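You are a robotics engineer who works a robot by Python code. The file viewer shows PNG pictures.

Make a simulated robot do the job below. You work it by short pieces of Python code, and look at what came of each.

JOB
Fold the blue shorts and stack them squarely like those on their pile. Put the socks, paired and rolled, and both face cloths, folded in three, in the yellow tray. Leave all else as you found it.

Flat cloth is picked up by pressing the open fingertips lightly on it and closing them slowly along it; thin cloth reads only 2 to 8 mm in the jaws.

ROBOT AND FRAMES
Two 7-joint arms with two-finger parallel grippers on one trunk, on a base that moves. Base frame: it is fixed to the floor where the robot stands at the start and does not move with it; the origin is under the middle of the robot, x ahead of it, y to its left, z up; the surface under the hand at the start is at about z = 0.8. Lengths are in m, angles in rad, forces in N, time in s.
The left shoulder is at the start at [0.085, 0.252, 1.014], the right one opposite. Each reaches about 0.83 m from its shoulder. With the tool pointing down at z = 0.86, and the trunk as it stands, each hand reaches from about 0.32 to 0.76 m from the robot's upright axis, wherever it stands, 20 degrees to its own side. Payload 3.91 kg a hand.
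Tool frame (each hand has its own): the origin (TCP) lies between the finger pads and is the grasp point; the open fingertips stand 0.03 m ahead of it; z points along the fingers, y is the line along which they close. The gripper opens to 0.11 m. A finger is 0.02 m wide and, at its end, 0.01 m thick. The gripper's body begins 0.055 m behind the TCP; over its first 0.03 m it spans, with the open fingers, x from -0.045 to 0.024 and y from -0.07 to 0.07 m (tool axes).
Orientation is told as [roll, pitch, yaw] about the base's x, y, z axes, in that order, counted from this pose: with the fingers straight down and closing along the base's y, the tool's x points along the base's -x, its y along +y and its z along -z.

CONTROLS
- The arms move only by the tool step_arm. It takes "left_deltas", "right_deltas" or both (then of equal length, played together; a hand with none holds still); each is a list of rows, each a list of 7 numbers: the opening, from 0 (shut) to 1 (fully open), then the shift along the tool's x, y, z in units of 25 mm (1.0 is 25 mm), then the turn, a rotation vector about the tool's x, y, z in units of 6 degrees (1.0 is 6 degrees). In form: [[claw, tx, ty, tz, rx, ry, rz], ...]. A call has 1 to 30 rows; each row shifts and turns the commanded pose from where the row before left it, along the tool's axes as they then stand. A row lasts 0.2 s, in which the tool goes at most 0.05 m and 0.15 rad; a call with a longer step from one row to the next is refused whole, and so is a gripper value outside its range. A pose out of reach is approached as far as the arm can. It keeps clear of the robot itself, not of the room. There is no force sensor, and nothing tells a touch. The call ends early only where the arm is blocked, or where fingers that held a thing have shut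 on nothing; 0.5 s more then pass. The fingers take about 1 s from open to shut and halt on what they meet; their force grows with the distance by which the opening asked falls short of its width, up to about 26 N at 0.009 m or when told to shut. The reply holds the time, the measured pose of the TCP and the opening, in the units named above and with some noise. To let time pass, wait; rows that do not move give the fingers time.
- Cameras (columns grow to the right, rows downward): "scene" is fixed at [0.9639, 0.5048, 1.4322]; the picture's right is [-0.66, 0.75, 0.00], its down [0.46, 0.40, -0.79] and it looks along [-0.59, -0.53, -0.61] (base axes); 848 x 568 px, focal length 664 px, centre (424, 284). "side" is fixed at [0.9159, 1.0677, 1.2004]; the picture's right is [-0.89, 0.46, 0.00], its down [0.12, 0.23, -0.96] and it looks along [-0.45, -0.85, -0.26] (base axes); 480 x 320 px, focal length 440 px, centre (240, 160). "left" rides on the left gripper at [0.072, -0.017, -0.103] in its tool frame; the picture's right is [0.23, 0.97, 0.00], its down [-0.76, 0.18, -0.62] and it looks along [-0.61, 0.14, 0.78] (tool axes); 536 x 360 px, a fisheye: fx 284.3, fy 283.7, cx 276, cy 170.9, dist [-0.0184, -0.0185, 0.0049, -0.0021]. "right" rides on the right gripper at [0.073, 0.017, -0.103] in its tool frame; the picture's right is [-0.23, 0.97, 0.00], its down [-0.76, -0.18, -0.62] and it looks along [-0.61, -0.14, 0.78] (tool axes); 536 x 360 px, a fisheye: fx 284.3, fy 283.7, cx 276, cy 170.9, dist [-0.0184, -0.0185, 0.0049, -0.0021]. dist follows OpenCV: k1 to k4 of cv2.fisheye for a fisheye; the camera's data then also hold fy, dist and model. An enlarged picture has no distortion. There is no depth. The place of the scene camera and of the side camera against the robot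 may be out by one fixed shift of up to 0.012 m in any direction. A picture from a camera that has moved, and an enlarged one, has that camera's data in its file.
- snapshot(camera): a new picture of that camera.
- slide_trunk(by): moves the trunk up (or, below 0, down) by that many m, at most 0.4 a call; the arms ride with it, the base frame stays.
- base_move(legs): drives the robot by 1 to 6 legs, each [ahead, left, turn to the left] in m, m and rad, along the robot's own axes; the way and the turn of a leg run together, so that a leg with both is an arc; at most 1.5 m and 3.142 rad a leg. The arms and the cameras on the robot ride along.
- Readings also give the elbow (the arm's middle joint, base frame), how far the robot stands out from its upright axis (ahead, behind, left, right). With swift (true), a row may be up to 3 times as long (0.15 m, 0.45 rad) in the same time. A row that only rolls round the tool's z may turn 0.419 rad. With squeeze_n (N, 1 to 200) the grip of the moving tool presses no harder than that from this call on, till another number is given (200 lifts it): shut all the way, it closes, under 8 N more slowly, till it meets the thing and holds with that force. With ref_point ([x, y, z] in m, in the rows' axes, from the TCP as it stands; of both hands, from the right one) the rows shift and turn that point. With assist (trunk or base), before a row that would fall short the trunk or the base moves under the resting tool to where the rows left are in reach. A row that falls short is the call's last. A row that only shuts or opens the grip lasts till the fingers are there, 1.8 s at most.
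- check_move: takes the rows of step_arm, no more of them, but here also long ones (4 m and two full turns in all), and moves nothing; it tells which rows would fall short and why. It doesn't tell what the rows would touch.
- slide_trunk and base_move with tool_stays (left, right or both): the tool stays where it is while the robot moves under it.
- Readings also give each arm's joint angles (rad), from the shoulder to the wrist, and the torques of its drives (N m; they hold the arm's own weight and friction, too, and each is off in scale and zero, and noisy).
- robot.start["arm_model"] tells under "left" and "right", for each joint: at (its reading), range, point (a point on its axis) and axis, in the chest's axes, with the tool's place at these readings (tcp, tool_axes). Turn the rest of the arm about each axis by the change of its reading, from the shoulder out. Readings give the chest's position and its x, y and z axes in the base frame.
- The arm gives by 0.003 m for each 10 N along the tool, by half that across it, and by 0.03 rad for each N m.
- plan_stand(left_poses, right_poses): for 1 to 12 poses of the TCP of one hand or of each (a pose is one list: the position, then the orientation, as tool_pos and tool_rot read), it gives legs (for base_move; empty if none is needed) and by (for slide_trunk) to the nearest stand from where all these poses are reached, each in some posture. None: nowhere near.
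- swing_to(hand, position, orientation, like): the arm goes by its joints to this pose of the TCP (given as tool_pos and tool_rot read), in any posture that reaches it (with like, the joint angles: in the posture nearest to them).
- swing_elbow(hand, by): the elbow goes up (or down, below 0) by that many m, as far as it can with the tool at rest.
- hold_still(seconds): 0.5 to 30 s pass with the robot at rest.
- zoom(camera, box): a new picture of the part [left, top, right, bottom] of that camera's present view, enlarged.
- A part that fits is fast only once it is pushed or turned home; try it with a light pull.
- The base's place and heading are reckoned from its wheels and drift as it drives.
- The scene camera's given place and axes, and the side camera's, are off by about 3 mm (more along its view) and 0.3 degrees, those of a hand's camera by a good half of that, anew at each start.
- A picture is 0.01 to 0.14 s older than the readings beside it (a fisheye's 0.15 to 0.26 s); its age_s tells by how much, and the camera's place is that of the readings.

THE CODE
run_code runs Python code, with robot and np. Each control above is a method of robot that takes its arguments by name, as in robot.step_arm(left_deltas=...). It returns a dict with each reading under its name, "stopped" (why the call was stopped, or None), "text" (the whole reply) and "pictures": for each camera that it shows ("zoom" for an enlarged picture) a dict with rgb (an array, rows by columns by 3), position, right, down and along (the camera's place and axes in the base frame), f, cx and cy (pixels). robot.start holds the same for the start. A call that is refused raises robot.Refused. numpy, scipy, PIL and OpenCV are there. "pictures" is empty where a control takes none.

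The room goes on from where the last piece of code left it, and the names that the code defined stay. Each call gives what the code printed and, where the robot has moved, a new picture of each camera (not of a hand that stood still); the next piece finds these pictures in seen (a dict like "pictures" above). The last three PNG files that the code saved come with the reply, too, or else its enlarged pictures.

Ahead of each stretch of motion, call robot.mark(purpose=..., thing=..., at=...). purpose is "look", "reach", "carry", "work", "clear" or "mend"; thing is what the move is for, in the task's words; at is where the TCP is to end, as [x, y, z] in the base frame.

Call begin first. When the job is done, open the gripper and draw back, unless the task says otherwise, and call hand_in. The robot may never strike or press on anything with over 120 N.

Request:
begin()

```text
The code runs in /workdir/runs/start0.
time_s: 0.0
left_tool_pos: [0.4574, 0.1663, 0.9795]
left_tool_rot: [-0.002, -0.002, -0.007]
left_finger_gap: 0.1099
left_joint angles: [2.585, 0.709, -1.58, 1.937, -1.192, 1.693, -1.897]
left_joint torques: [15.69, -1.23, 6.17, -1.68, -0.16, 0.18, 0.5]
left_elbow: [0.3349, 0.446, 1.1211]
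right_tool_pos: [0.5294, -0.2188, 0.9581]
right_tool_rot: [0.002, 0.009, 0.005]
right_finger_gap: 0.1099
right_joint angles: [2.505, 0.74, -1.613, 1.705, 1.84, -1.716, 0.976]
right_joint torques: [18.19, -0.81, 7.37, -2.71, -0.12, 0.03, -0.02]
right_elbow: [0.338, -0.4539, 1.0971]
trunk travel left (down, up): [-0.274, 0.241]
robot x, y, heading: [-0.0014, -0.0, 0.005]
stands out: [0.58, 0.32, 0.51, 0.52]
chest position: [0.0687, 0.0, 1.0253]
chest axes: [[0.8193, 0.0, -0.5734], [0.0, 1.0, 0.0], [0.5734, 0.0, 0.8193]]
at 0 s; pictures: scene, right, left, side
```

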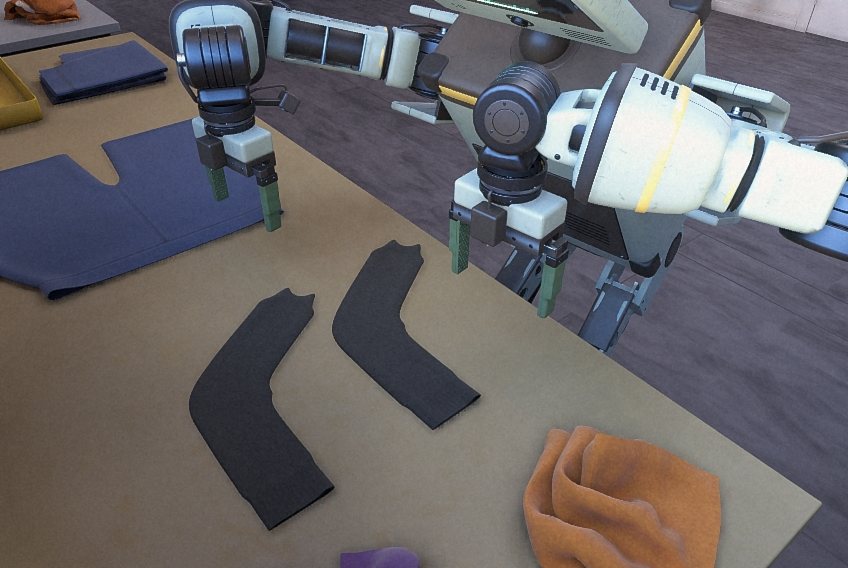

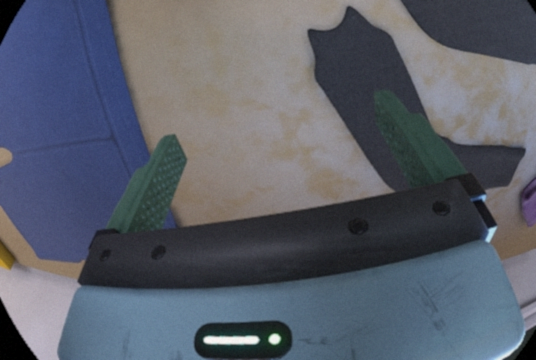

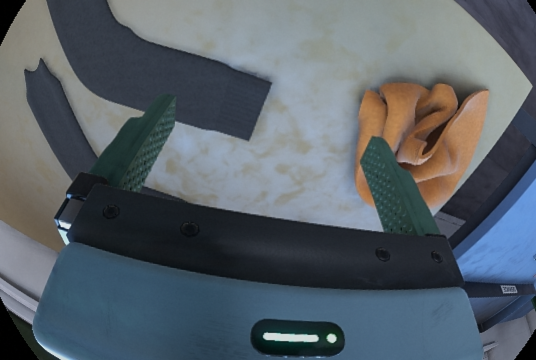

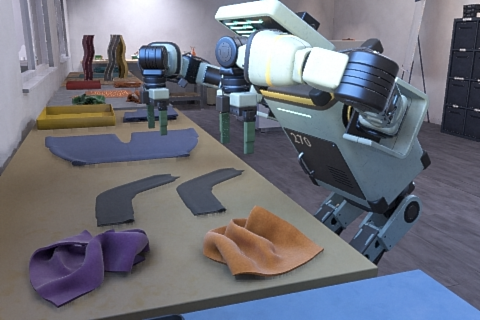

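```python
import numpy as np, cv2, json
from PIL import Image
S=robot.start
print(S.keys())
for k,v in S['pictures'].items():
    print(k,{a:(b if a!='rgb' else b.shape) for a,b in v.items()})
print(S['arm_model'])
print(S['text'])
z=robot.zoom(camera='side',box=[20,80,220,180])
Image.fromarray(z['pictures']['zoom']['rgb']).save('z1.png')
z=robot.zoom(camera='scene',box=[0,0,300,200])
Image.fromarray(z['pictures']['zoom']['rgb']).save('z2.png')
z=robot.zoom(camera='side',box=[0,160,340,320])
Image.fromarray(z['pictures']['zoom']['rgb']).save('z3.png')
print({a:(b if a!='rgb' else b.shape) for a,b in z['pictures']['zoom'].items()})
```

```text
dict_keys(['stopped', 'text', 'time_s', 'left_tool_pos', 'left_tool_rot', 'left_finger_gap', 'left_joint angles', 'left_joint torques', 'left_elbow', 'right_tool_pos', 'right_tool_rot', 'right_finger_gap', 'right_joint angles', 'right_joint torques', 'right_elbow', 'trunk travel left (down, up)', 'robot x, y, heading', 'stands out', 'chest position', 'chest axes', 'pictures', 'arm_model'])
scene {'position': array([0.9639, 0.5048, 1.4322]), 'right': array([-0.6629,  0.7487,  0.    ]), 'down': array([ 0.4561,  0.4038, -0.7931]), 'along': array([-0.5938, -0.5257, -0.6091]), 'f': 664.5, 'cx': 424.0, 'cy': 284.0, 'age_s': 0.038, 'rgb': (568, 848, 3)}
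right {'position': array([ 0.4575, -0.2017,  1.0622]), 'right': array([ 0.2219,  0.9751, -0.0016]), 'down': array([ 0.7684, -0.1738,  0.6159]), 'along': array([ 0.6003, -0.1379, -0.7878]), 'f': 284.3, 'cx': 276.0, 'cy': 170.9, 'fy': 283.7, 'dist': array([-0.0184, -0.0185,  0.0049, -0.0021]), 'model': 'fisheye', 'age_s': 0.178, 'rgb': (360, 536, 3)}
left {'position': array([0.3846, 0.1507, 1.0818]), 'right': array([-0.2205,  0.9754, -0.0018]), 'down': array([0.763 , 0.1736, 0.6226]), 'along': array([ 0.6076,  0.1359, -0.7826]), 'f': 284.3, 'cx': 276.0, 'cy': 170.9, 'fy': 283.7, 'dist': array([-0.0184, -0.0185,  0.0049, -0.0021]), 'model': 'fisheye', 'age_s': 0.168, 'rgb': (360, 536, 3)}
side {'position': array([0.9159, 1.0677, 1.2004]), 'right': array([-0.8861,  0.4636,  0.    ]), 'down': array([ 0.1216,  0.2324, -0.965 ]), 'along': array([-0.4474, -0.855 , -0.2623]), 'f': 439.6, 'cx': 240.0, 'cy': 160.0, 'age_s': 0.031, 'rgb': (320, 480, 3)}
{'left': {'at': [2.58536, 0.70878, -1.5804, 1.93801, -1.19223, 1.69279, -1.8977], 'range': [[-1.15192, 2.96706], [-0.40143, 2.56563], [-2.56563, 2.56563], [0.03491, 2.51327], [-2.86234, 2.86234], [-2.00713, 2.00713], [-3.00197, 3.00197]], 'point': [[0.02, 0.182, 0.0], [0.02, 0.252, 0.0], [0.06, 0.317, 0.0644], [0.1639, 0.4459, 0.231], [0.1971, 0.3633, 0.2824], [0.2356, 0.1665, 0.3409], [0.2672, 0.1664, 0.2959]], 'axis': [[0.0, -1.0, 0.0], [-0.8493, 0.0, 0.528], [-0.4008, -0.6509, -0.6447], [0.8459, 0.0072, -0.5332], [-0.1844, 0.9422, -0.2798], [0.7775, 0.314, 0.5448], [-0.5743, 0.0015, 0.8187]], 'slides': [False, False, False, False, False, False, False], 'tcp': [0.3447, 0.1662, 0.1853], 'tool_axes': [[-0.8186, 0.0075, -0.5743], [0.007, 1.0, 0.0031], [0.5743, -0.0015, -0.8187]]}, 'right': {'at': [2.5042, 0.73985, -1.61234, 1.70554, 1.83905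, -1.71618, 0.97546], 'range': [[-1.15192, 2.96706], [-0.40143, 2.56563], [-2.56563, 2.56563], [0.03491, 2.51327], [-2.86234, 2.86234], [-2.00713, 2.00713], [-3.00197, 3.00197]], 'point': [[0.02, -0.182, 0.0], [0.02, -0.252, 0.0], [0.0639, -0.3193, 0.0593], [0.1793, -0.4542, 0.213], [0.2306, -0.3905, 0.2752], [0.3082, -0.2189, 0.3656], [0.3394, -0.2188, 0.3202]], 'axis': [[0.0, -1.0, 0.0], [0.8037, 0.0, -0.5951], [0.4395, -0.6742, 0.5935], [-0.7863, 0.0307, 0.6171], [0.3714, 0.8217, 0.4323], [0.6846, -0.5569, 0.4704], [0.5668, 0.0009, -0.8238]], 'slides': [False, False, False, False, False, False, False], 'tcp': [0.4159, -0.2187, 0.209], 'tool_axes': [[-0.8238, -0.0047, -0.5668], [-0.0044, 1.0, -0.002], [0.5668, 0.0009, -0.8238]]}}
time_s: 0.0
left_tool_pos: [0.4574, 0.1663, 0.9795]
left_tool_rot: [-0.002, -0.002, -0.007]
left_finger_gap: 0.1099
left_joint angles: [2.585, 0.709, -1.58, 1.937, -1.192, 1.693, -1.897]
left_joint torques: [15.69, -1.23, 6.17, -1.68, -0.16, 0.18, 0.5]
left_elbow: [0.3349, 0.446, 1.1211]
right_tool_pos: [0.5294, -0.2188, 0.9581]
right_tool_rot: [0.002, 0.009, 0.005]
right_finger_gap: 0.1099
right_joint angles: [2.505, 0.74, -1.613, 1.705, 1.84, -1.716, 0.976]
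right_joint torques: [18.19, -0.81, 7.37, -2.71, -0.12, 0.03, -0.02]
right_elbow: [0.338, -0.4539, 1.0971]
trunk travel left (down, up): [-0.274, 0.241]
robot x, y, heading: [-0.0014, -0.0, 0.005]
stands out: [0.58, 0.32, 0.51, 0.52]
chest position: [0.0687, 0.0, 1.0253]
chest axes: [[0.8193, 0.0, -0.5734], [0.0, 1.0, 0.0], [0.5734, 0.0, 0.8193]]
{'position': array([0.9159, 1.0677, 1.2004]), 'right': array([-0.8861,  0.4636,  0.    ]), 'down': array([ 0.1216,  0.2324, -0.965 ]), 'along': array([-0.4474, -0.855 , -0.2623]), 'f': 620.6, 'cx': 338.8, 'cy': 94.1, 'age_s': 0.031, 'rgb': (320, 480, 3)}
at 0 s; pictures: z1.png, z2.png, z3.png
```

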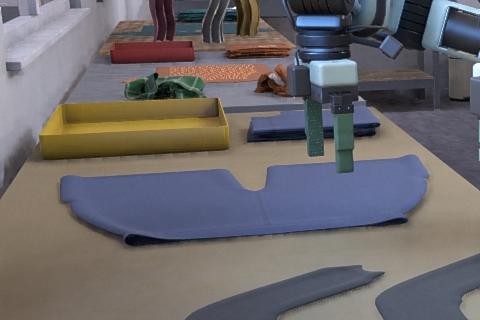

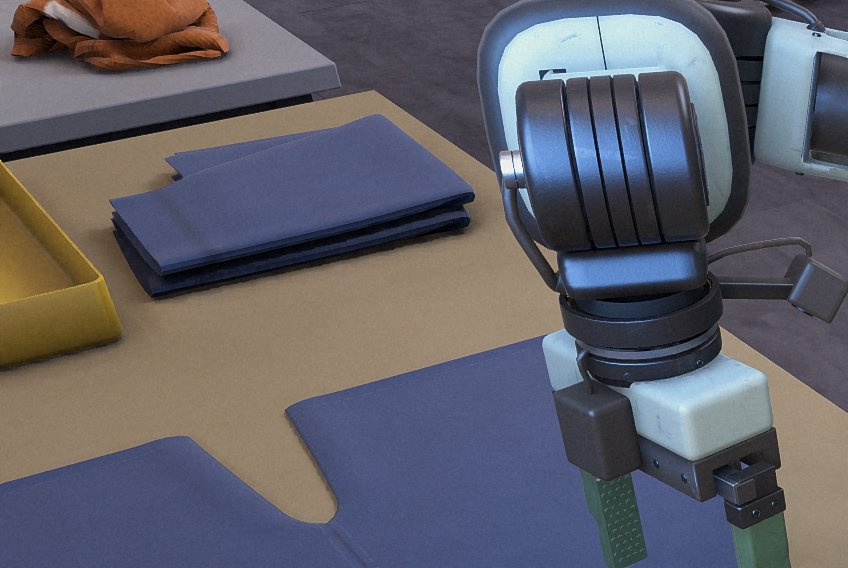

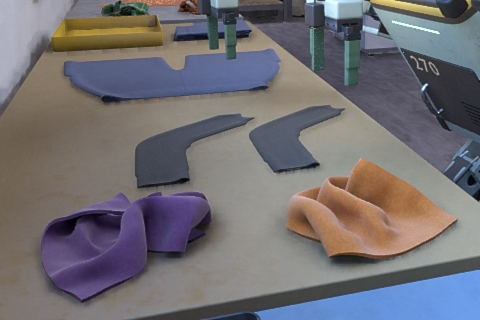

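```python
from scipy.spatial.transform import Rotation as Rot
def proj(p,P):
    P=np.asarray(P,float); d=P-p['position']
    x=d@p['right']; y=d@p['down']; z=d@p['along']
    if p.get('model')=='fisheye':
        r=np.hypot(x,y); th=np.arctan2(r,z); k=p['dist']
        td=th*(1+k[0]*th**2+k[1]*th**4+k[2]*th**6+k[3]*th**8)
        s=td/np.maximum(r,1e-9)
        u=p['cx']+p['f']*x*s; v=p['cy']+p['fy']*y*s
        u=np.where(th<1.3,u,-1e4)
        return np.stack([u,v],-1)
    zz=np.where(z>1e-3,z,1e-3)
    return np.stack([p['cx']+p['f']*x/zz,p['cy']+p.get('fy',p['f'])*y/zz],-1)
def ray(p,u,v):
    a=(u-p['cx'])/p['f']; b=(v-p['cy'])/p.get('fy',p['f'])
    if p.get('model')=='fisheye':
        td=np.hypot(a,b); th=td; k=p['dist']
        for _ in range(20):
            th=td/(1+k[0]*th**2+k[1]*th**4+k[2]*th**6+k[3]*th**8)
        s=np.tan(th)/max(td,1e-9); a*=s;b*=s
    d=a*p['right']+b*p['down']+p['along']
    return d/np.linalg.norm(d)
def onz(p,u,v,z=0.8):
    d=ray(p,u,v); t=(z-p['position'][2])/d[2]
    return p['position']+t*d
def tri(obs):
    A=np.zeros((3,3));b=np.zeros(3)
    for p,u,v in obs:
        d=ray(p,u,v);M=np.eye(3)-np.outer(d,d);A+=M;b+=M@p['position']
    X=np.linalg.solve(A,b)
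    return X,[float(np.linalg.norm(np.cross(ray(p,u,v),X-p['position']))) for p,u,v in obs]
def ortho(p,xr,yr,z=0.8,res=0.001,grid=0.05,gain=1.0):
    # up = +x, left = +y
    xs=np.arange(xr[1],xr[0],-res); ys=np.arange(yr[1],yr[0],-res)
    X,Y=np.meshgrid(xs,ys,indexing='ij')
    uv=proj(p,np.stack([X,Y,np.full_like(X,z)],-1)).astype(np.float32)
    im=cv2.remap(p['rgb'],uv[...,0],uv[...,1],cv2.INTER_CUBIC)
    im=np.clip(im.astype(float)*gain,0,255).astype(np.uint8)
    if grid:
        ov=im.copy()
        for x in np.arange(np.ceil(xr[0]/grid),np.floor(xr[1]/grid)+1)*grid:
            r=int(round((xr[1]-x)/res)); cv2.line(ov,(0,r),(im.shape[1],r),(255,255,255),1)
        for y in np.arange(np.ceil(yr[0]/grid),np.floor(yr[1]/grid)+1)*grid:
            c=int(round((yr[1]-y)/res)); cv2.line(ov,(c,0),(c,im.shape[0]),(255,255,255),1)
        im=cv2.addWeighted(im,0.8,ov,0.2,0)
        for x in np.arange(np.ceil(xr[0]/grid),np.floor(xr[1]/grid)+1)*grid:
            r=int(round((xr[1]-x)/res)); cv2.putText(im,'%.2f'%x,(0,r-2),0,0.35,(255,255,0),1)
        for y in np.arange(np.ceil(yr[0]/grid),np.floor(yr[1]/grid)+1)*grid:
            c=int(round((yr[1]-y)/res)); cv2.putText(im,'%.2f'%y,(c-14,10),0,0.35,(255,255,0),1)
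    return im
def save(n,im): Image.fromarray(im).save(n)
P0=S['pictures']
save('o1.png',ortho(P0['scene'],(0.15,1.2),(-1.3,0.65),res=0.0015,grid=0.1))
save('o2.png',ortho(P0['side'],(0.15,1.2),(-1.3,0.65),res=0.0015,grid=0.1))
for a,b in [((821,503),(377,268)),((270,529),(98,225)),((333,488),(133,221)),((433,429),(195,215)),((480,396),(226,209))]:
    print(tri([(P0['scene'],*a),(P0['side'],*b)]))
```

```text
(array([0.35800804, 0.54392577, 0.8011484 ]), [0.002003708720200275, 0.002003708720200208])
(array([0.77577554, 0.12277083, 0.80622603]), [0.000714733738924464, 0.0007147337389243559])
(array([0.69963637, 0.13478191, 0.80604524]), [0.0021492322372827105, 0.002149232237282847])
(array([0.56053366, 0.16128265, 0.80333764]), [0.0010627536083731937, 0.0010627536083731317])
(array([0.48523523, 0.17416006, 0.80938984]), [0.001296593461300928, 0.0012965934613010579])
at 0 s; pictures: o1.png, o2.png
```

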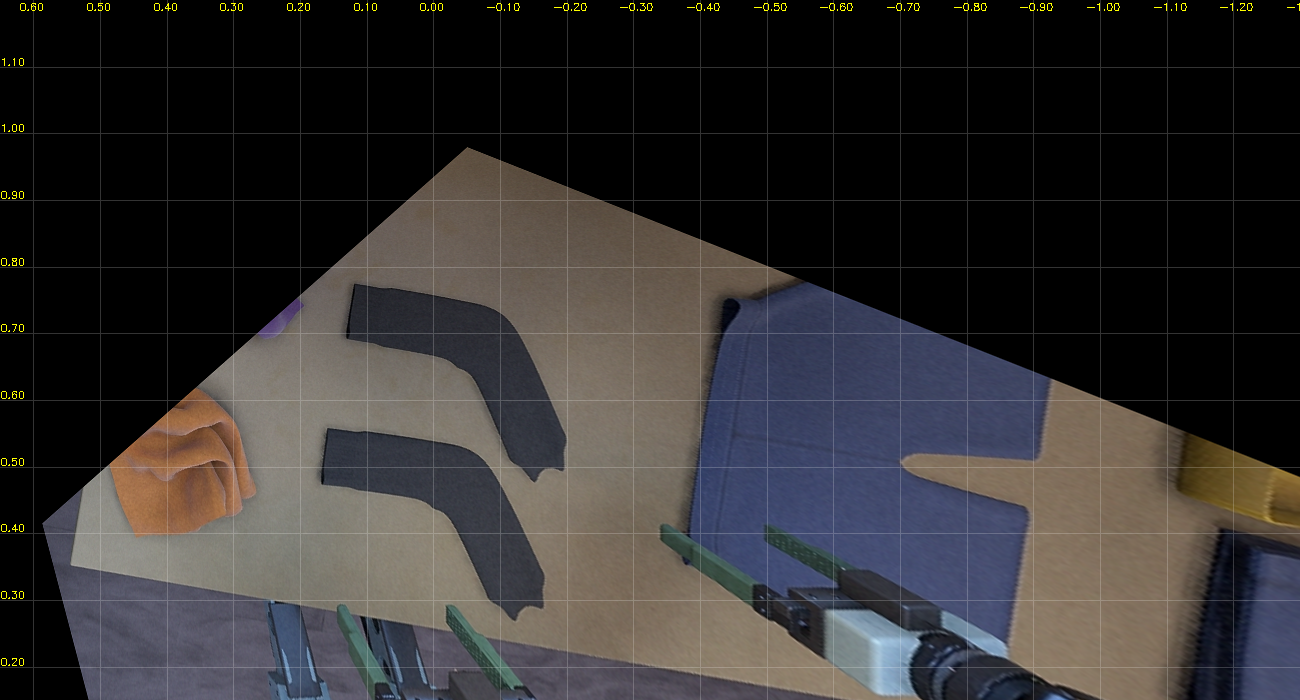

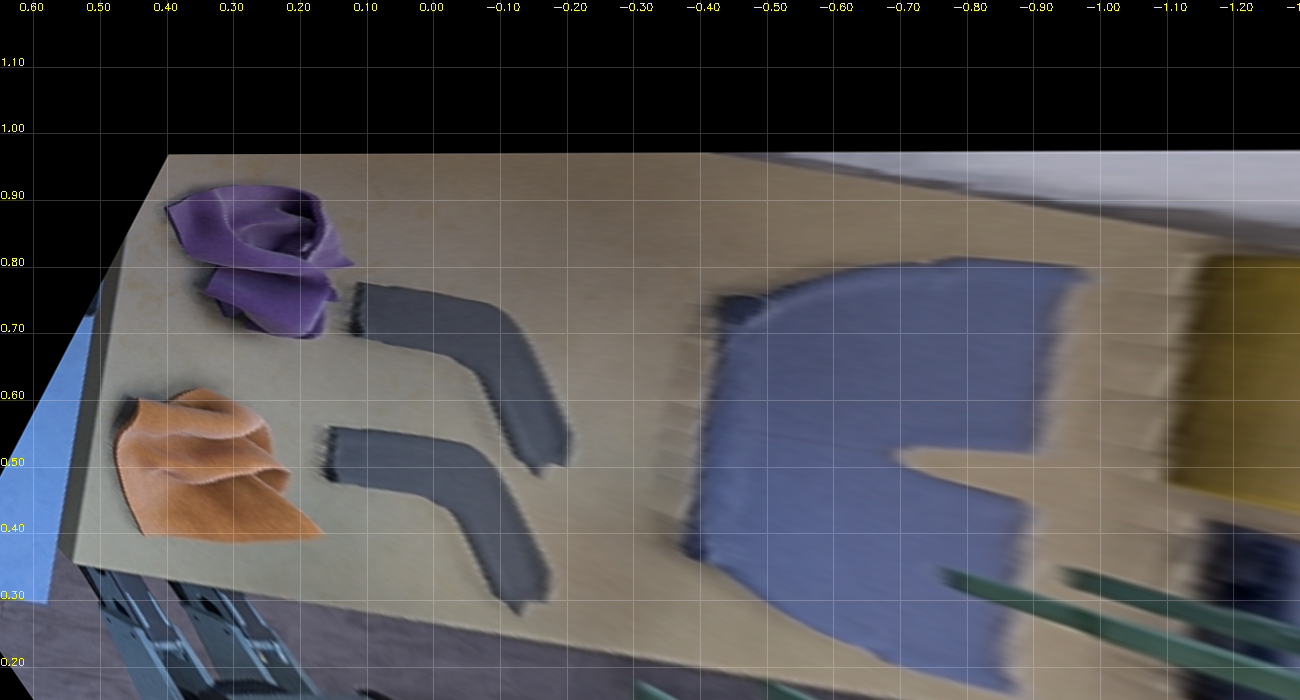

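```python
def zoom(cam,box,name=None):
    z=robot.zoom(camera=cam,box=box)['pictures']['zoom']
    if name: save(name,z['rgb'])
    return z
zp=zoom('scene',[30,25,180,125],'z1.png')
zs=zoom('side',[110,90,190,143])
save('z2.png',cv2.resize(zs['rgb'],None,fx=2,fy=2,interpolation=cv2.INTER_CUBIC))
zt=zoom('side',[30,85,130,152])
save('z3.png',cv2.resize(zt['rgb'],None,fx=2,fy=2,interpolation=cv2.INTER_CUBIC))
```

```text
at 0 s; pictures: z1.png, z2.png, z3.png
```

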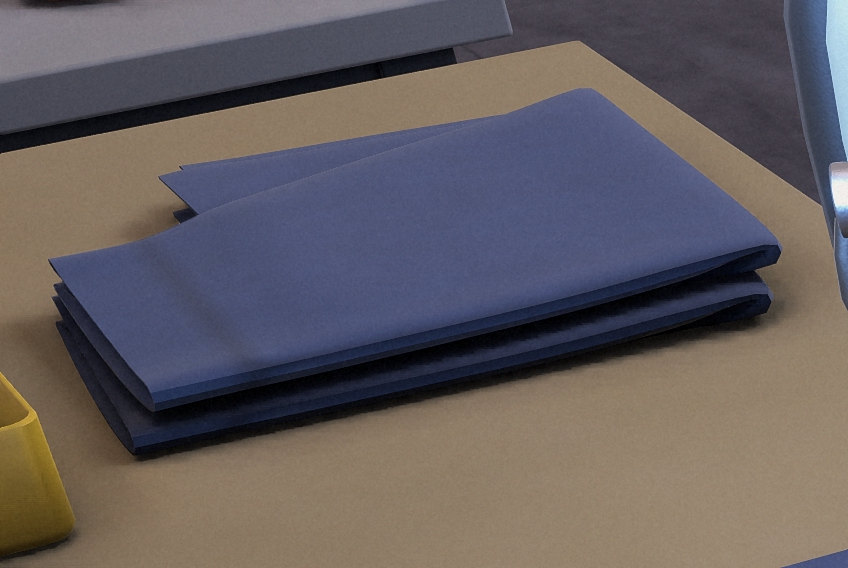

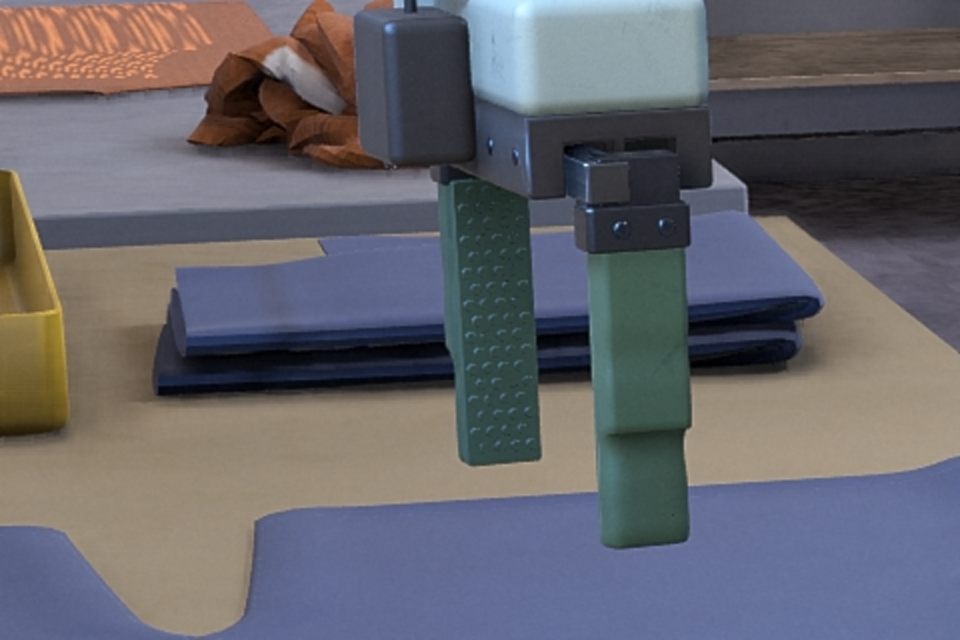

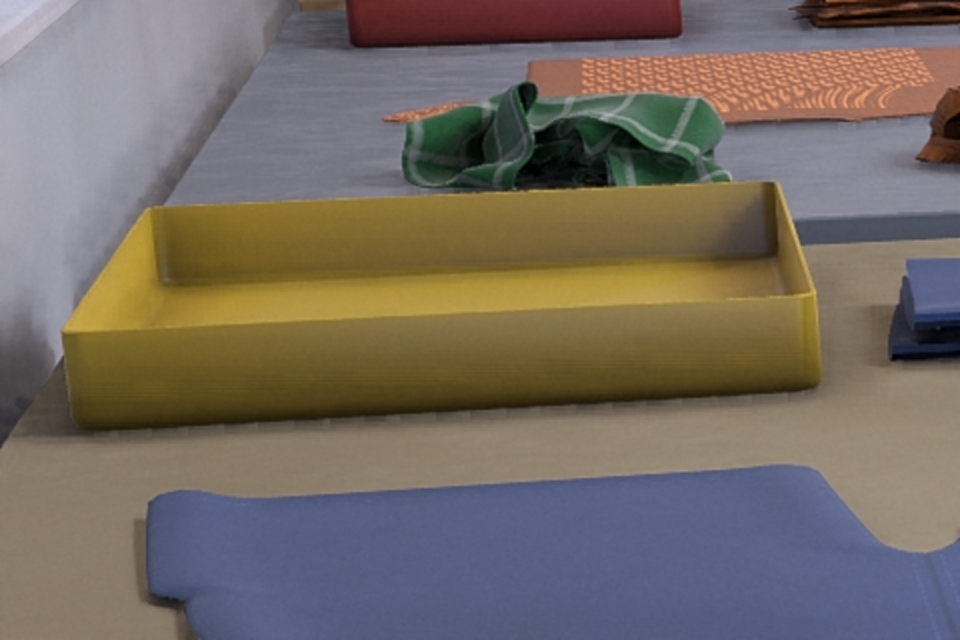

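```python
def half(u,v): return ((u+0.5)/2-0.5,(v+0.5)/2-0.5)
print('far table corner',onz(zp,579,41), tri([(zp,579,41),(zs,*half(787,216))]))
print('near table corner',onz(P0['scene'],821,503))
for n,a,b in [('top waist center corner',(150,392),(186,335)),('top waist outer',(50,260),(176,268)),('hem outer',(160,177),(319,240)),('fold outer',(590,89),(745,211)),('fold center',(779,247),(824,297)),('bottom',(135,455),(156,393))]:
    print(n,tri([(zp,*a),(zs,*half(*b))]), onz(zp,*a,0.84))
print('tray bottom', onz(zt,*half(818,388)),onz(zt,*half(75,428)), onz(zp,74,535))
print('tray top',tri([(zp,35,418),(zt,*half(814,294))]))
for q in [(814,294),(63,332),(150,208),(778,183)]:
    print(onz(zt,*half(*q),0.86))
zsh=zoom('side',[35,115,215,175])
save('z1.png',cv2.resize(zsh['rgb'],None,fx=2,fy=2,interpolation=cv2.INTER_CUBIC))
zsh2=zoom('scene',[0,100,320,315],'z2.png')
save('z3.png',ortho(zp,(0.0,0.55),(-1.55,-1.0),z=0.84,res=0.0007,grid=0.05))
```

```text
far table corner [-0.01168506 -1.56025216  0.8       ] (array([-0.00818715, -1.56404801,  0.79524886]), [0.006275956112195468, 0.0062759561121952055])
near table corner [0.35418231 0.54451602 0.8       ]
top waist center corner (array([ 0.39981004, -1.1717833 ,  0.82235431]), [0.004565241541958783, 0.004565241541958606]) [ 0.41026391 -1.12880265  0.84      ]
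top waist outer (array([ 0.35784302, -1.36384768,  0.82141146]), [0.0051693820818764355, 0.0051693820818764094]) [ 0.3694634  -1.31414666  0.84      ]
hem outer (array([ 0.26821316, -1.45161699,  0.81657806]), [0.005684571653090186, 0.005684571653090063]) [ 0.2867646  -1.38585468  0.84      ]
fold outer (array([ 0.07502118, -1.3884516 ,  0.82600189]), [0.005603321304363246, 0.005603321304363231]) [ 0.08634016 -1.35438627  0.84      ]
fold center (array([ 0.13482949, -1.11444799,  0.82713326]), [0.004281602241636535, 0.004281602241636521]) [ 0.14568301 -1.08617673  0.84      ]
bottom (array([ 0.41357932, -1.1739165 ,  0.79817499]), [0.0046490180501926525, 0.004649018050192521]) [ 0.44427264 -1.06824851  0.84      ]
tray bottom [ 0.47495341 -1.08675936  0.8       ] [ 0.81844864 -1.14879635  0.8       ] [ 0.46324506 -1.11122501  0.8       ]
tray top (array([ 0.46348796, -1.11736519,  0.84512676]), [0.004048086449079511, 0.00404808644907949])
[ 0.48811402 -1.01517559  0.86      ]
[ 0.82205314 -1.06877633  0.86      ]
[ 0.75225177 -1.48120532  0.86      ]
[ 0.42063572 -1.42042055  0.86      ]
at 0 s; pictures: z1.png, z2.png, z3.png
```

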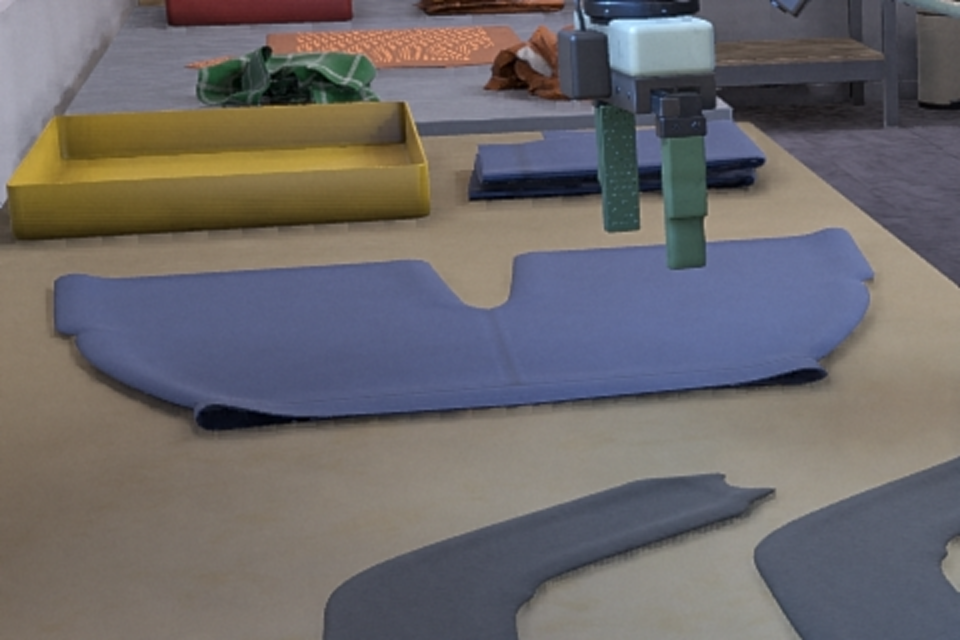

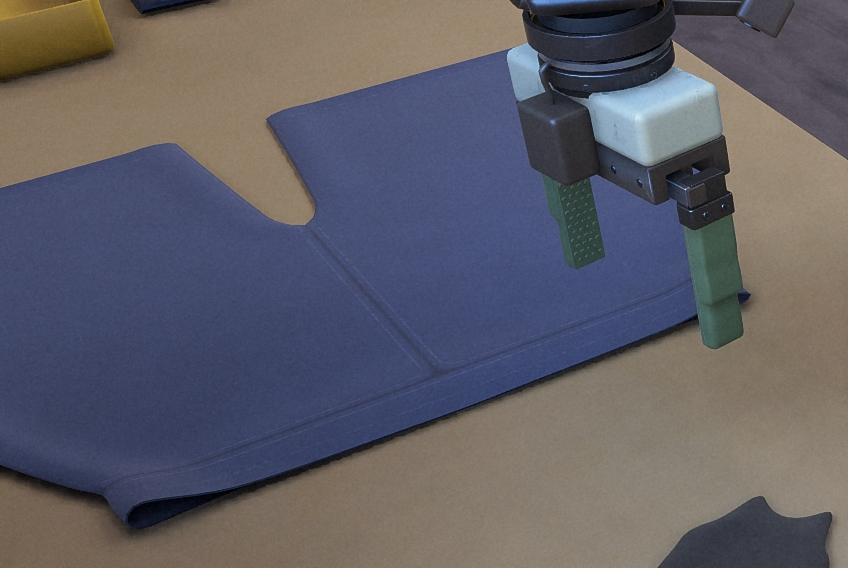

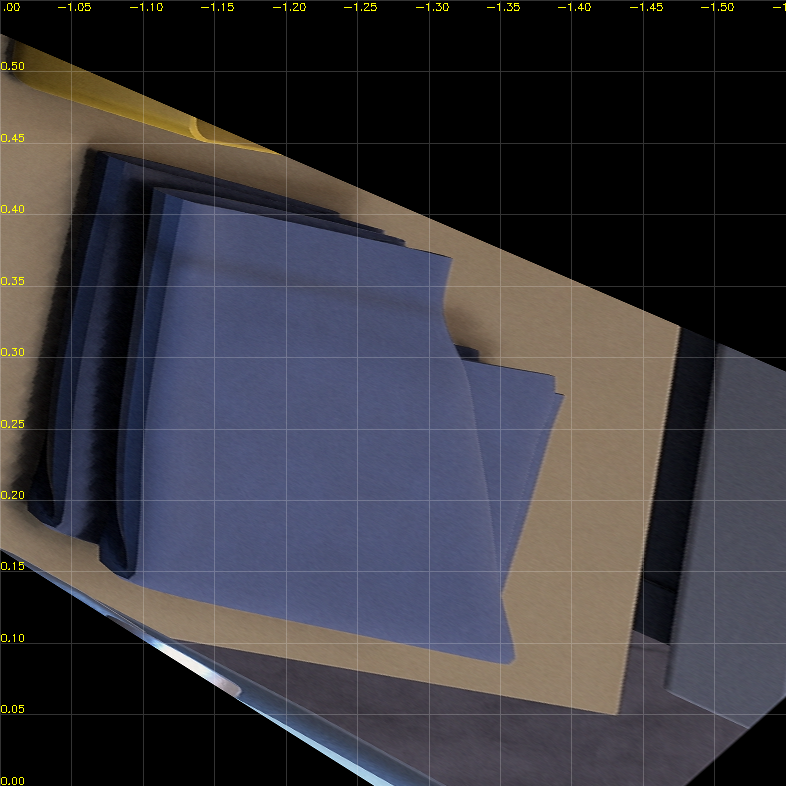

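```python
import time
TH=np.deg2rad(-9.86)
U=np.array([np.cos(TH),np.sin(TH),0]); V=np.array([-np.sin(TH),np.cos(TH),0]); Z=np.array([0,0,1.])
RT=np.stack([U,V,Z],1)   # table->base
def T2B(p): return np.asarray(p,float)@RT.T
def B2T(p): return np.asarray(p,float)@RT
def ot(p,u,v,z=0.8): return np.round(B2T(onz(p,u,v,z)),4)
def orthoT(p,ur,vr,z=0.8,res=0.001,grid=0.05,gain=1.0):
    q=dict(p)
    for k in ('position','right','down','along'): q[k]=B2T(p[k])
    return ortho(q,ur,vr,z,res,grid,gain)
save('o1.png',orthoT(zsh2,(0.2,1.05),(-1.15,-0.15),z=0.805,res=0.001,gain=1.3))
save('o2.png',orthoT(zsh,(0.2,1.05),(-1.15,-0.15),z=0.805,res=0.001,gain=1.3))
save('o3.png',orthoT(P0['right'],(0.2,1.05),(-1.15,-0.15),z=0.805,res=0.001,gain=1.3))
print(B2T([0.354,0.5445,0.8]))
for q in [(814,294),(63,332),(150,208),(778,183)]:
    print(ot(zt,*half(*q),0.847))
```

```text
[0.25553021 0.59707668 0.8       ]
[ 0.6523 -0.9978  0.847 ]
[ 1.0034 -0.9932  0.847 ]
[ 1.0053 -1.4275  0.847 ]
[ 0.6553 -1.4243  0.847 ]
at 0 s; pictures: o1.png, o2.png, o3.png
```

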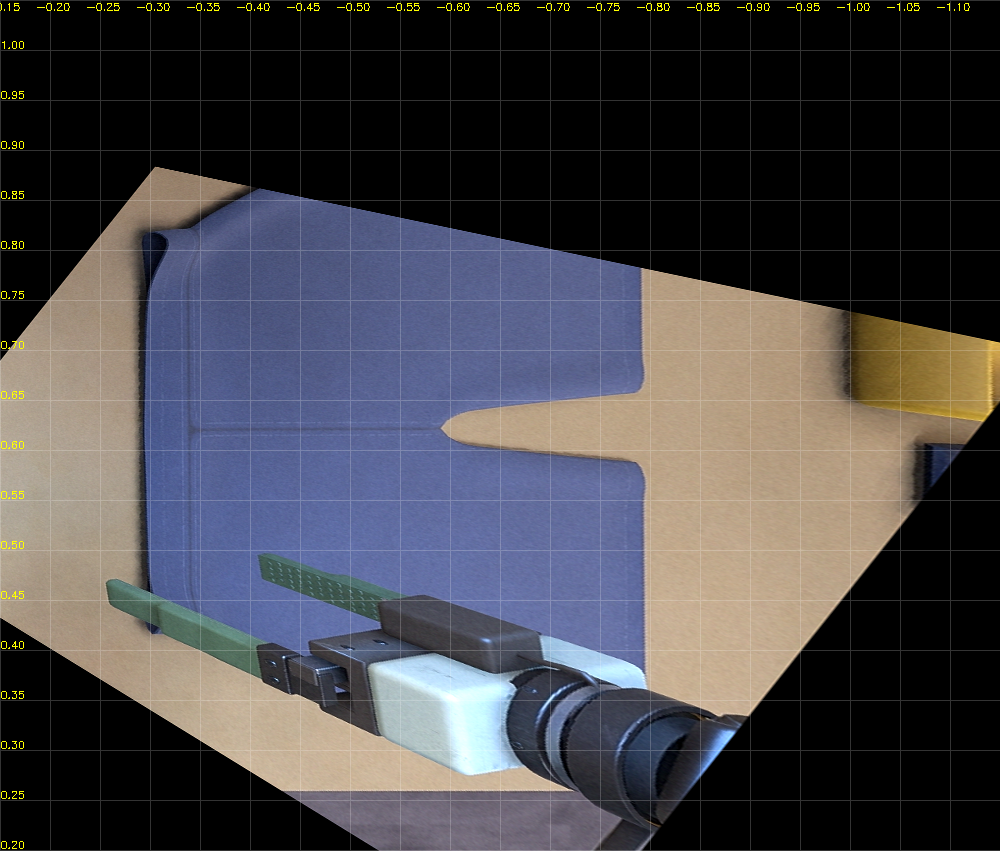

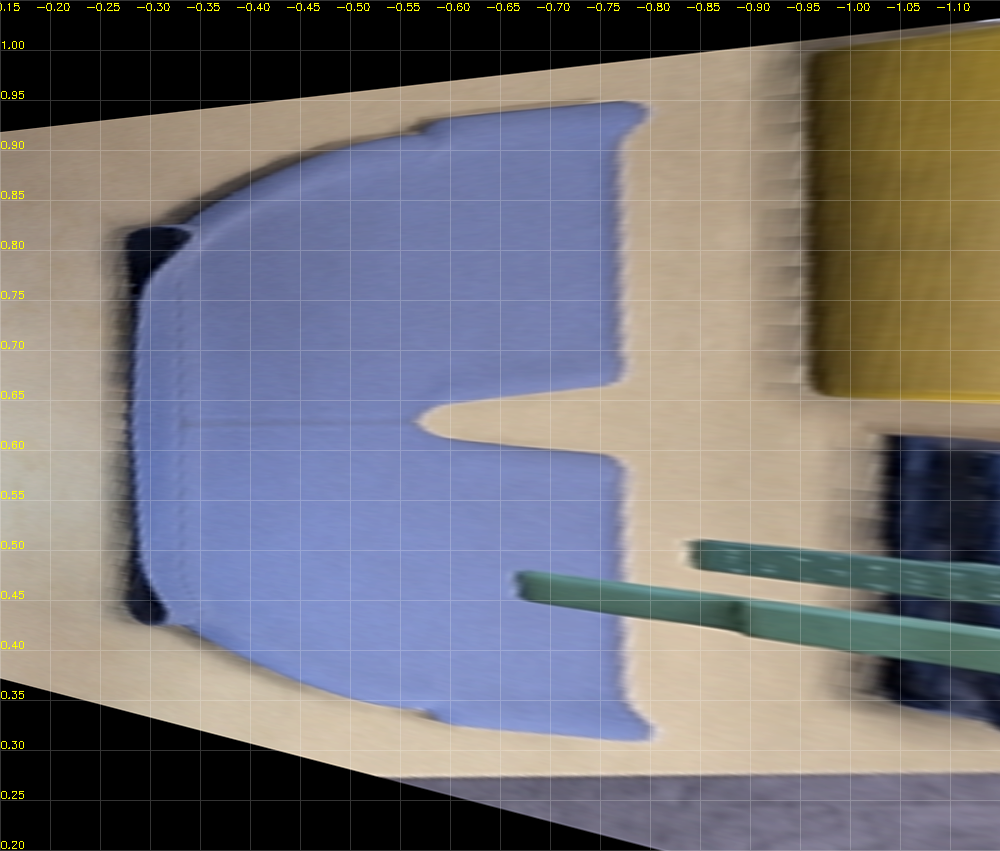

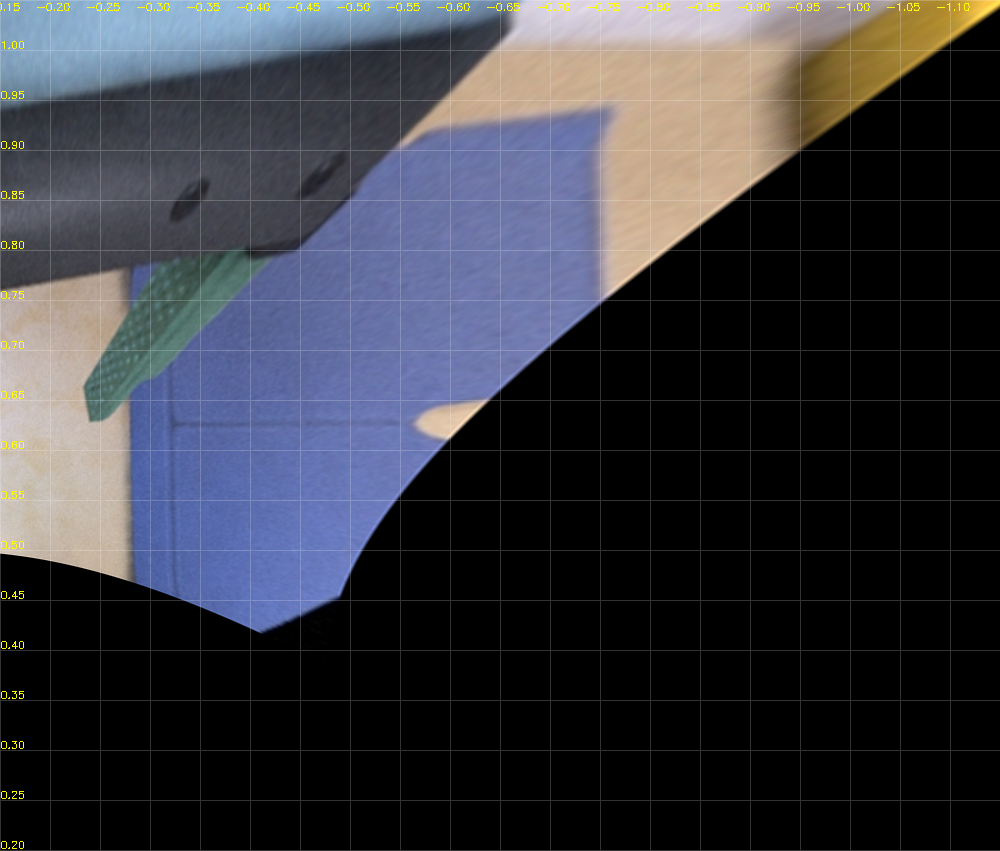

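```python
z=zoom('side',[240,90,480,320]); save('z1.png',cv2.resize(z['rgb'],None,fx=2,fy=2,interpolation=cv2.INTER_CUBIC)); zr=z
z=zoom('scene',[430,150,760,400],'z2.png'); zr2=z
R0=np.diag([-1.,1,-1])
def rpy2R(r): return Rot.from_euler('xyz',r).as_matrix()@R0
def R2rpy(R): return Rot.from_matrix(R@R0.T).as_euler('xyz')
def poseT(p,yaw=0,pitch=0,roll=0):
    R=RT@rpy2R([roll,pitch,yaw]); return list(T2B(p))+list(R2rpy(R))
for uu in (0.8,0.85,0.9,0.93):
    r=robot.plan_stand(left_poses=[poseT([uu-0.1,-0.32,0.83]),poseT([0.44,-0.32,0.83])],right_poses=[poseT([uu,-0.74,0.83]),poseT([0.33,-0.74,0.83])])
    print(uu,r['text'])
```

```text
0.8 legs: None
by: None
0.85 legs: None
by: None
0.9 legs: None
by: None
0.93 legs: None
by: None
at 0 s; pictures: scene, side, z1.png, z2.png
```

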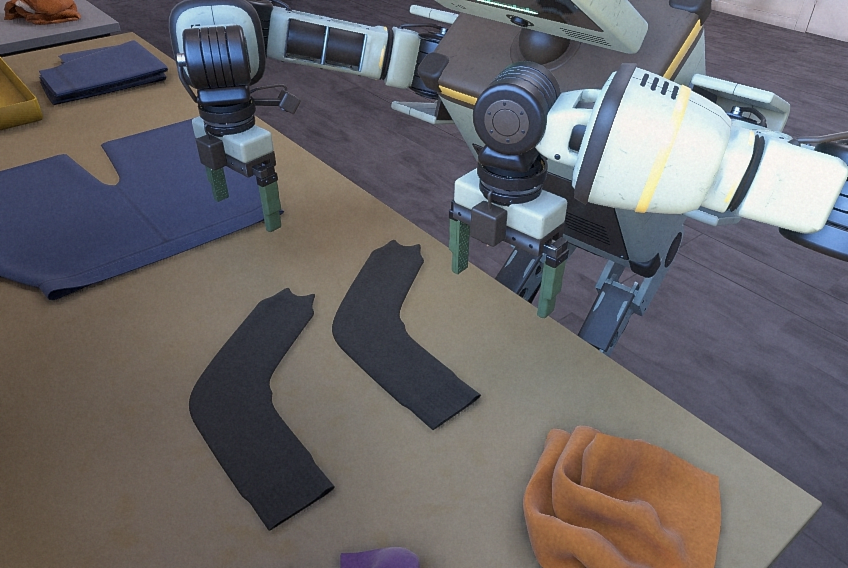

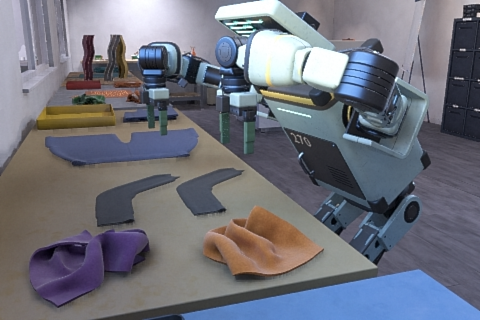

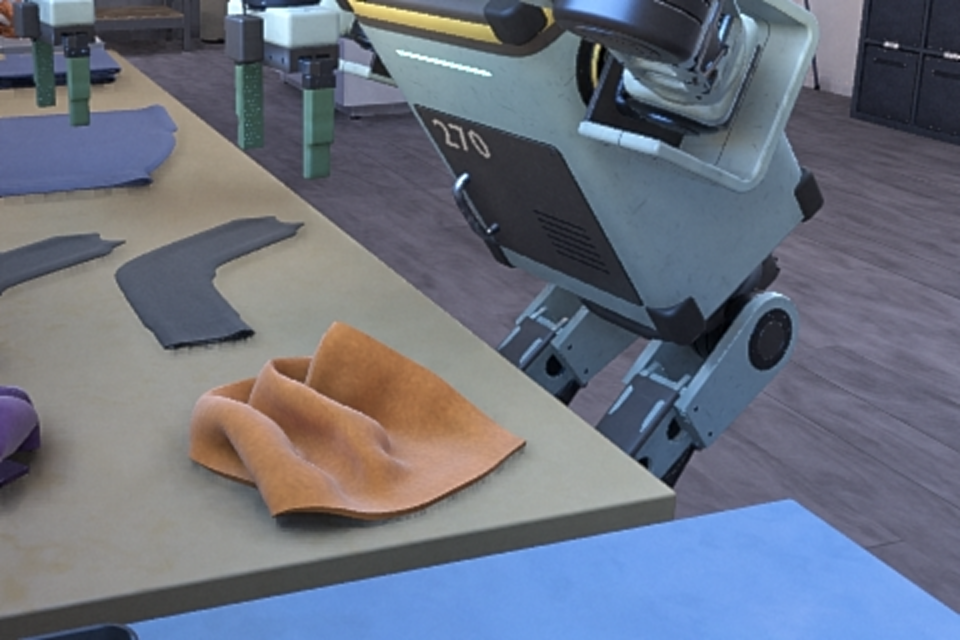

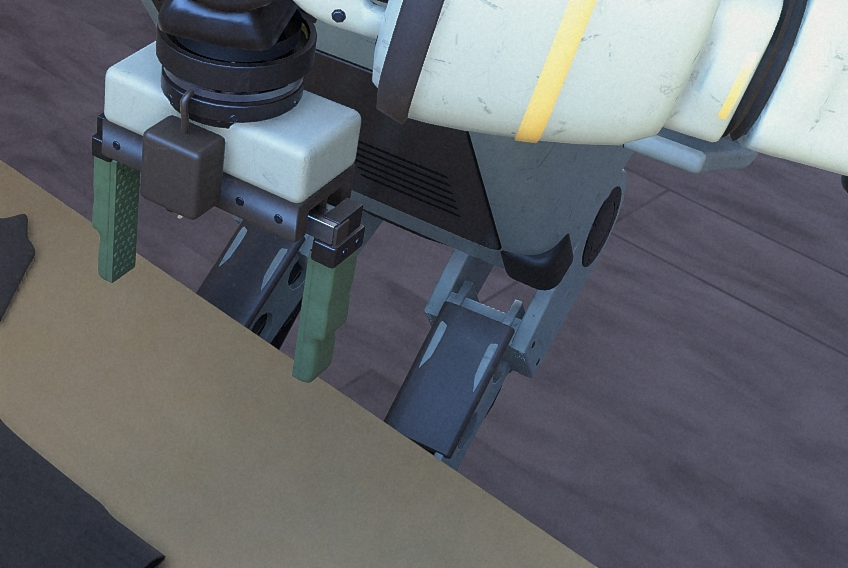

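```python
print('panel corner',tri([(zr2,499,249),(zr,*half(641,303))]))
print('thigh cover top',tri([(zr2,448,301),(zr,*half(626,382))]),tri([(zr2,511,326),(zr,*half(683,394))]))
# points on robot's symmetric plane y=0 seen by side cam
def ony(p,u,v,y):
    d=ray(p,u,v); t=(y-p['position'][1])/d[1]; return np.round(p['position']+t*d,3)
for n,q in [('handle top',(457,182)),('handle bot',(482,235)),('light',(445,62))]:
    print(n,ony(zr,*half(*q),0.0),ony(zr,*half(*q),-0.05),ony(zr,*half(*q),0.05))
for uu in (0.7,0.75,0.8,0.85,0.9,0.95,1.0,1.1):
    r=robot.plan_stand(right_poses=[poseT([uu,-0.25,0.83])])
    print(uu,r['text'].replace('\n',' | '))
for uu in (0.7,0.8,0.9):
    r=robot.plan_stand(left_poses=[poseT([uu-0.1,-0.32,0.83])],right_poses=[poseT([uu,-0.74,0.83])])
    print(uu,r['text'].replace('\n',' | '))
```

```text
panel corner (array([-0.00121035,  0.13508555,  0.74117508]), [0.0028443355614170642, 0.0028443355614172407])
thigh cover top (array([-0.05147222,  0.07770953,  0.62270451]), [0.011903877902827988, 0.011903877902827967]) (array([-0.08050834,  0.13089596,  0.61524684]), [0.0023762347137365595, 0.002376234713736501])
handle top [0.154 0.    0.862] [ 0.118 -0.05   0.846] [0.189 0.05  0.878]
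handle bot [0.117 0.    0.796] [ 0.079 -0.05   0.777] [0.154 0.05  0.815]
light [0.175 0.    0.996] [ 0.14  -0.05   0.987] [0.21  0.05  1.006]
0.7 legs: [[0.075, 0.0, 0.0]] | by: 0.0
0.75 legs: [[0.15, 0.0, 0.0]] | by: 0.0
0.8 legs: [[0.15, -0.075, 0.0]] | by: 0.0
0.85 legs: [[0.15, -0.15, 0.0], [0.0, 0.0, 0.262]] | by: 0.1
0.9 legs: [[0.15, -0.15, 0.0], [0.0, 0.0, 0.262]] | by: 0.1
0.95 legs: None | by: None
1.0 legs: None | by: None
1.1 legs: None | by: None
0.7 legs: [[0.075, -0.375, 0.0]] | by: 0.0
0.8 legs: [[0.075, -0.525, 0.0]] | by: 0.0
0.9 legs: [[0.075, -0.525, 0.0]] | by: 0.0
at 0 s; pictures: scene, side
```

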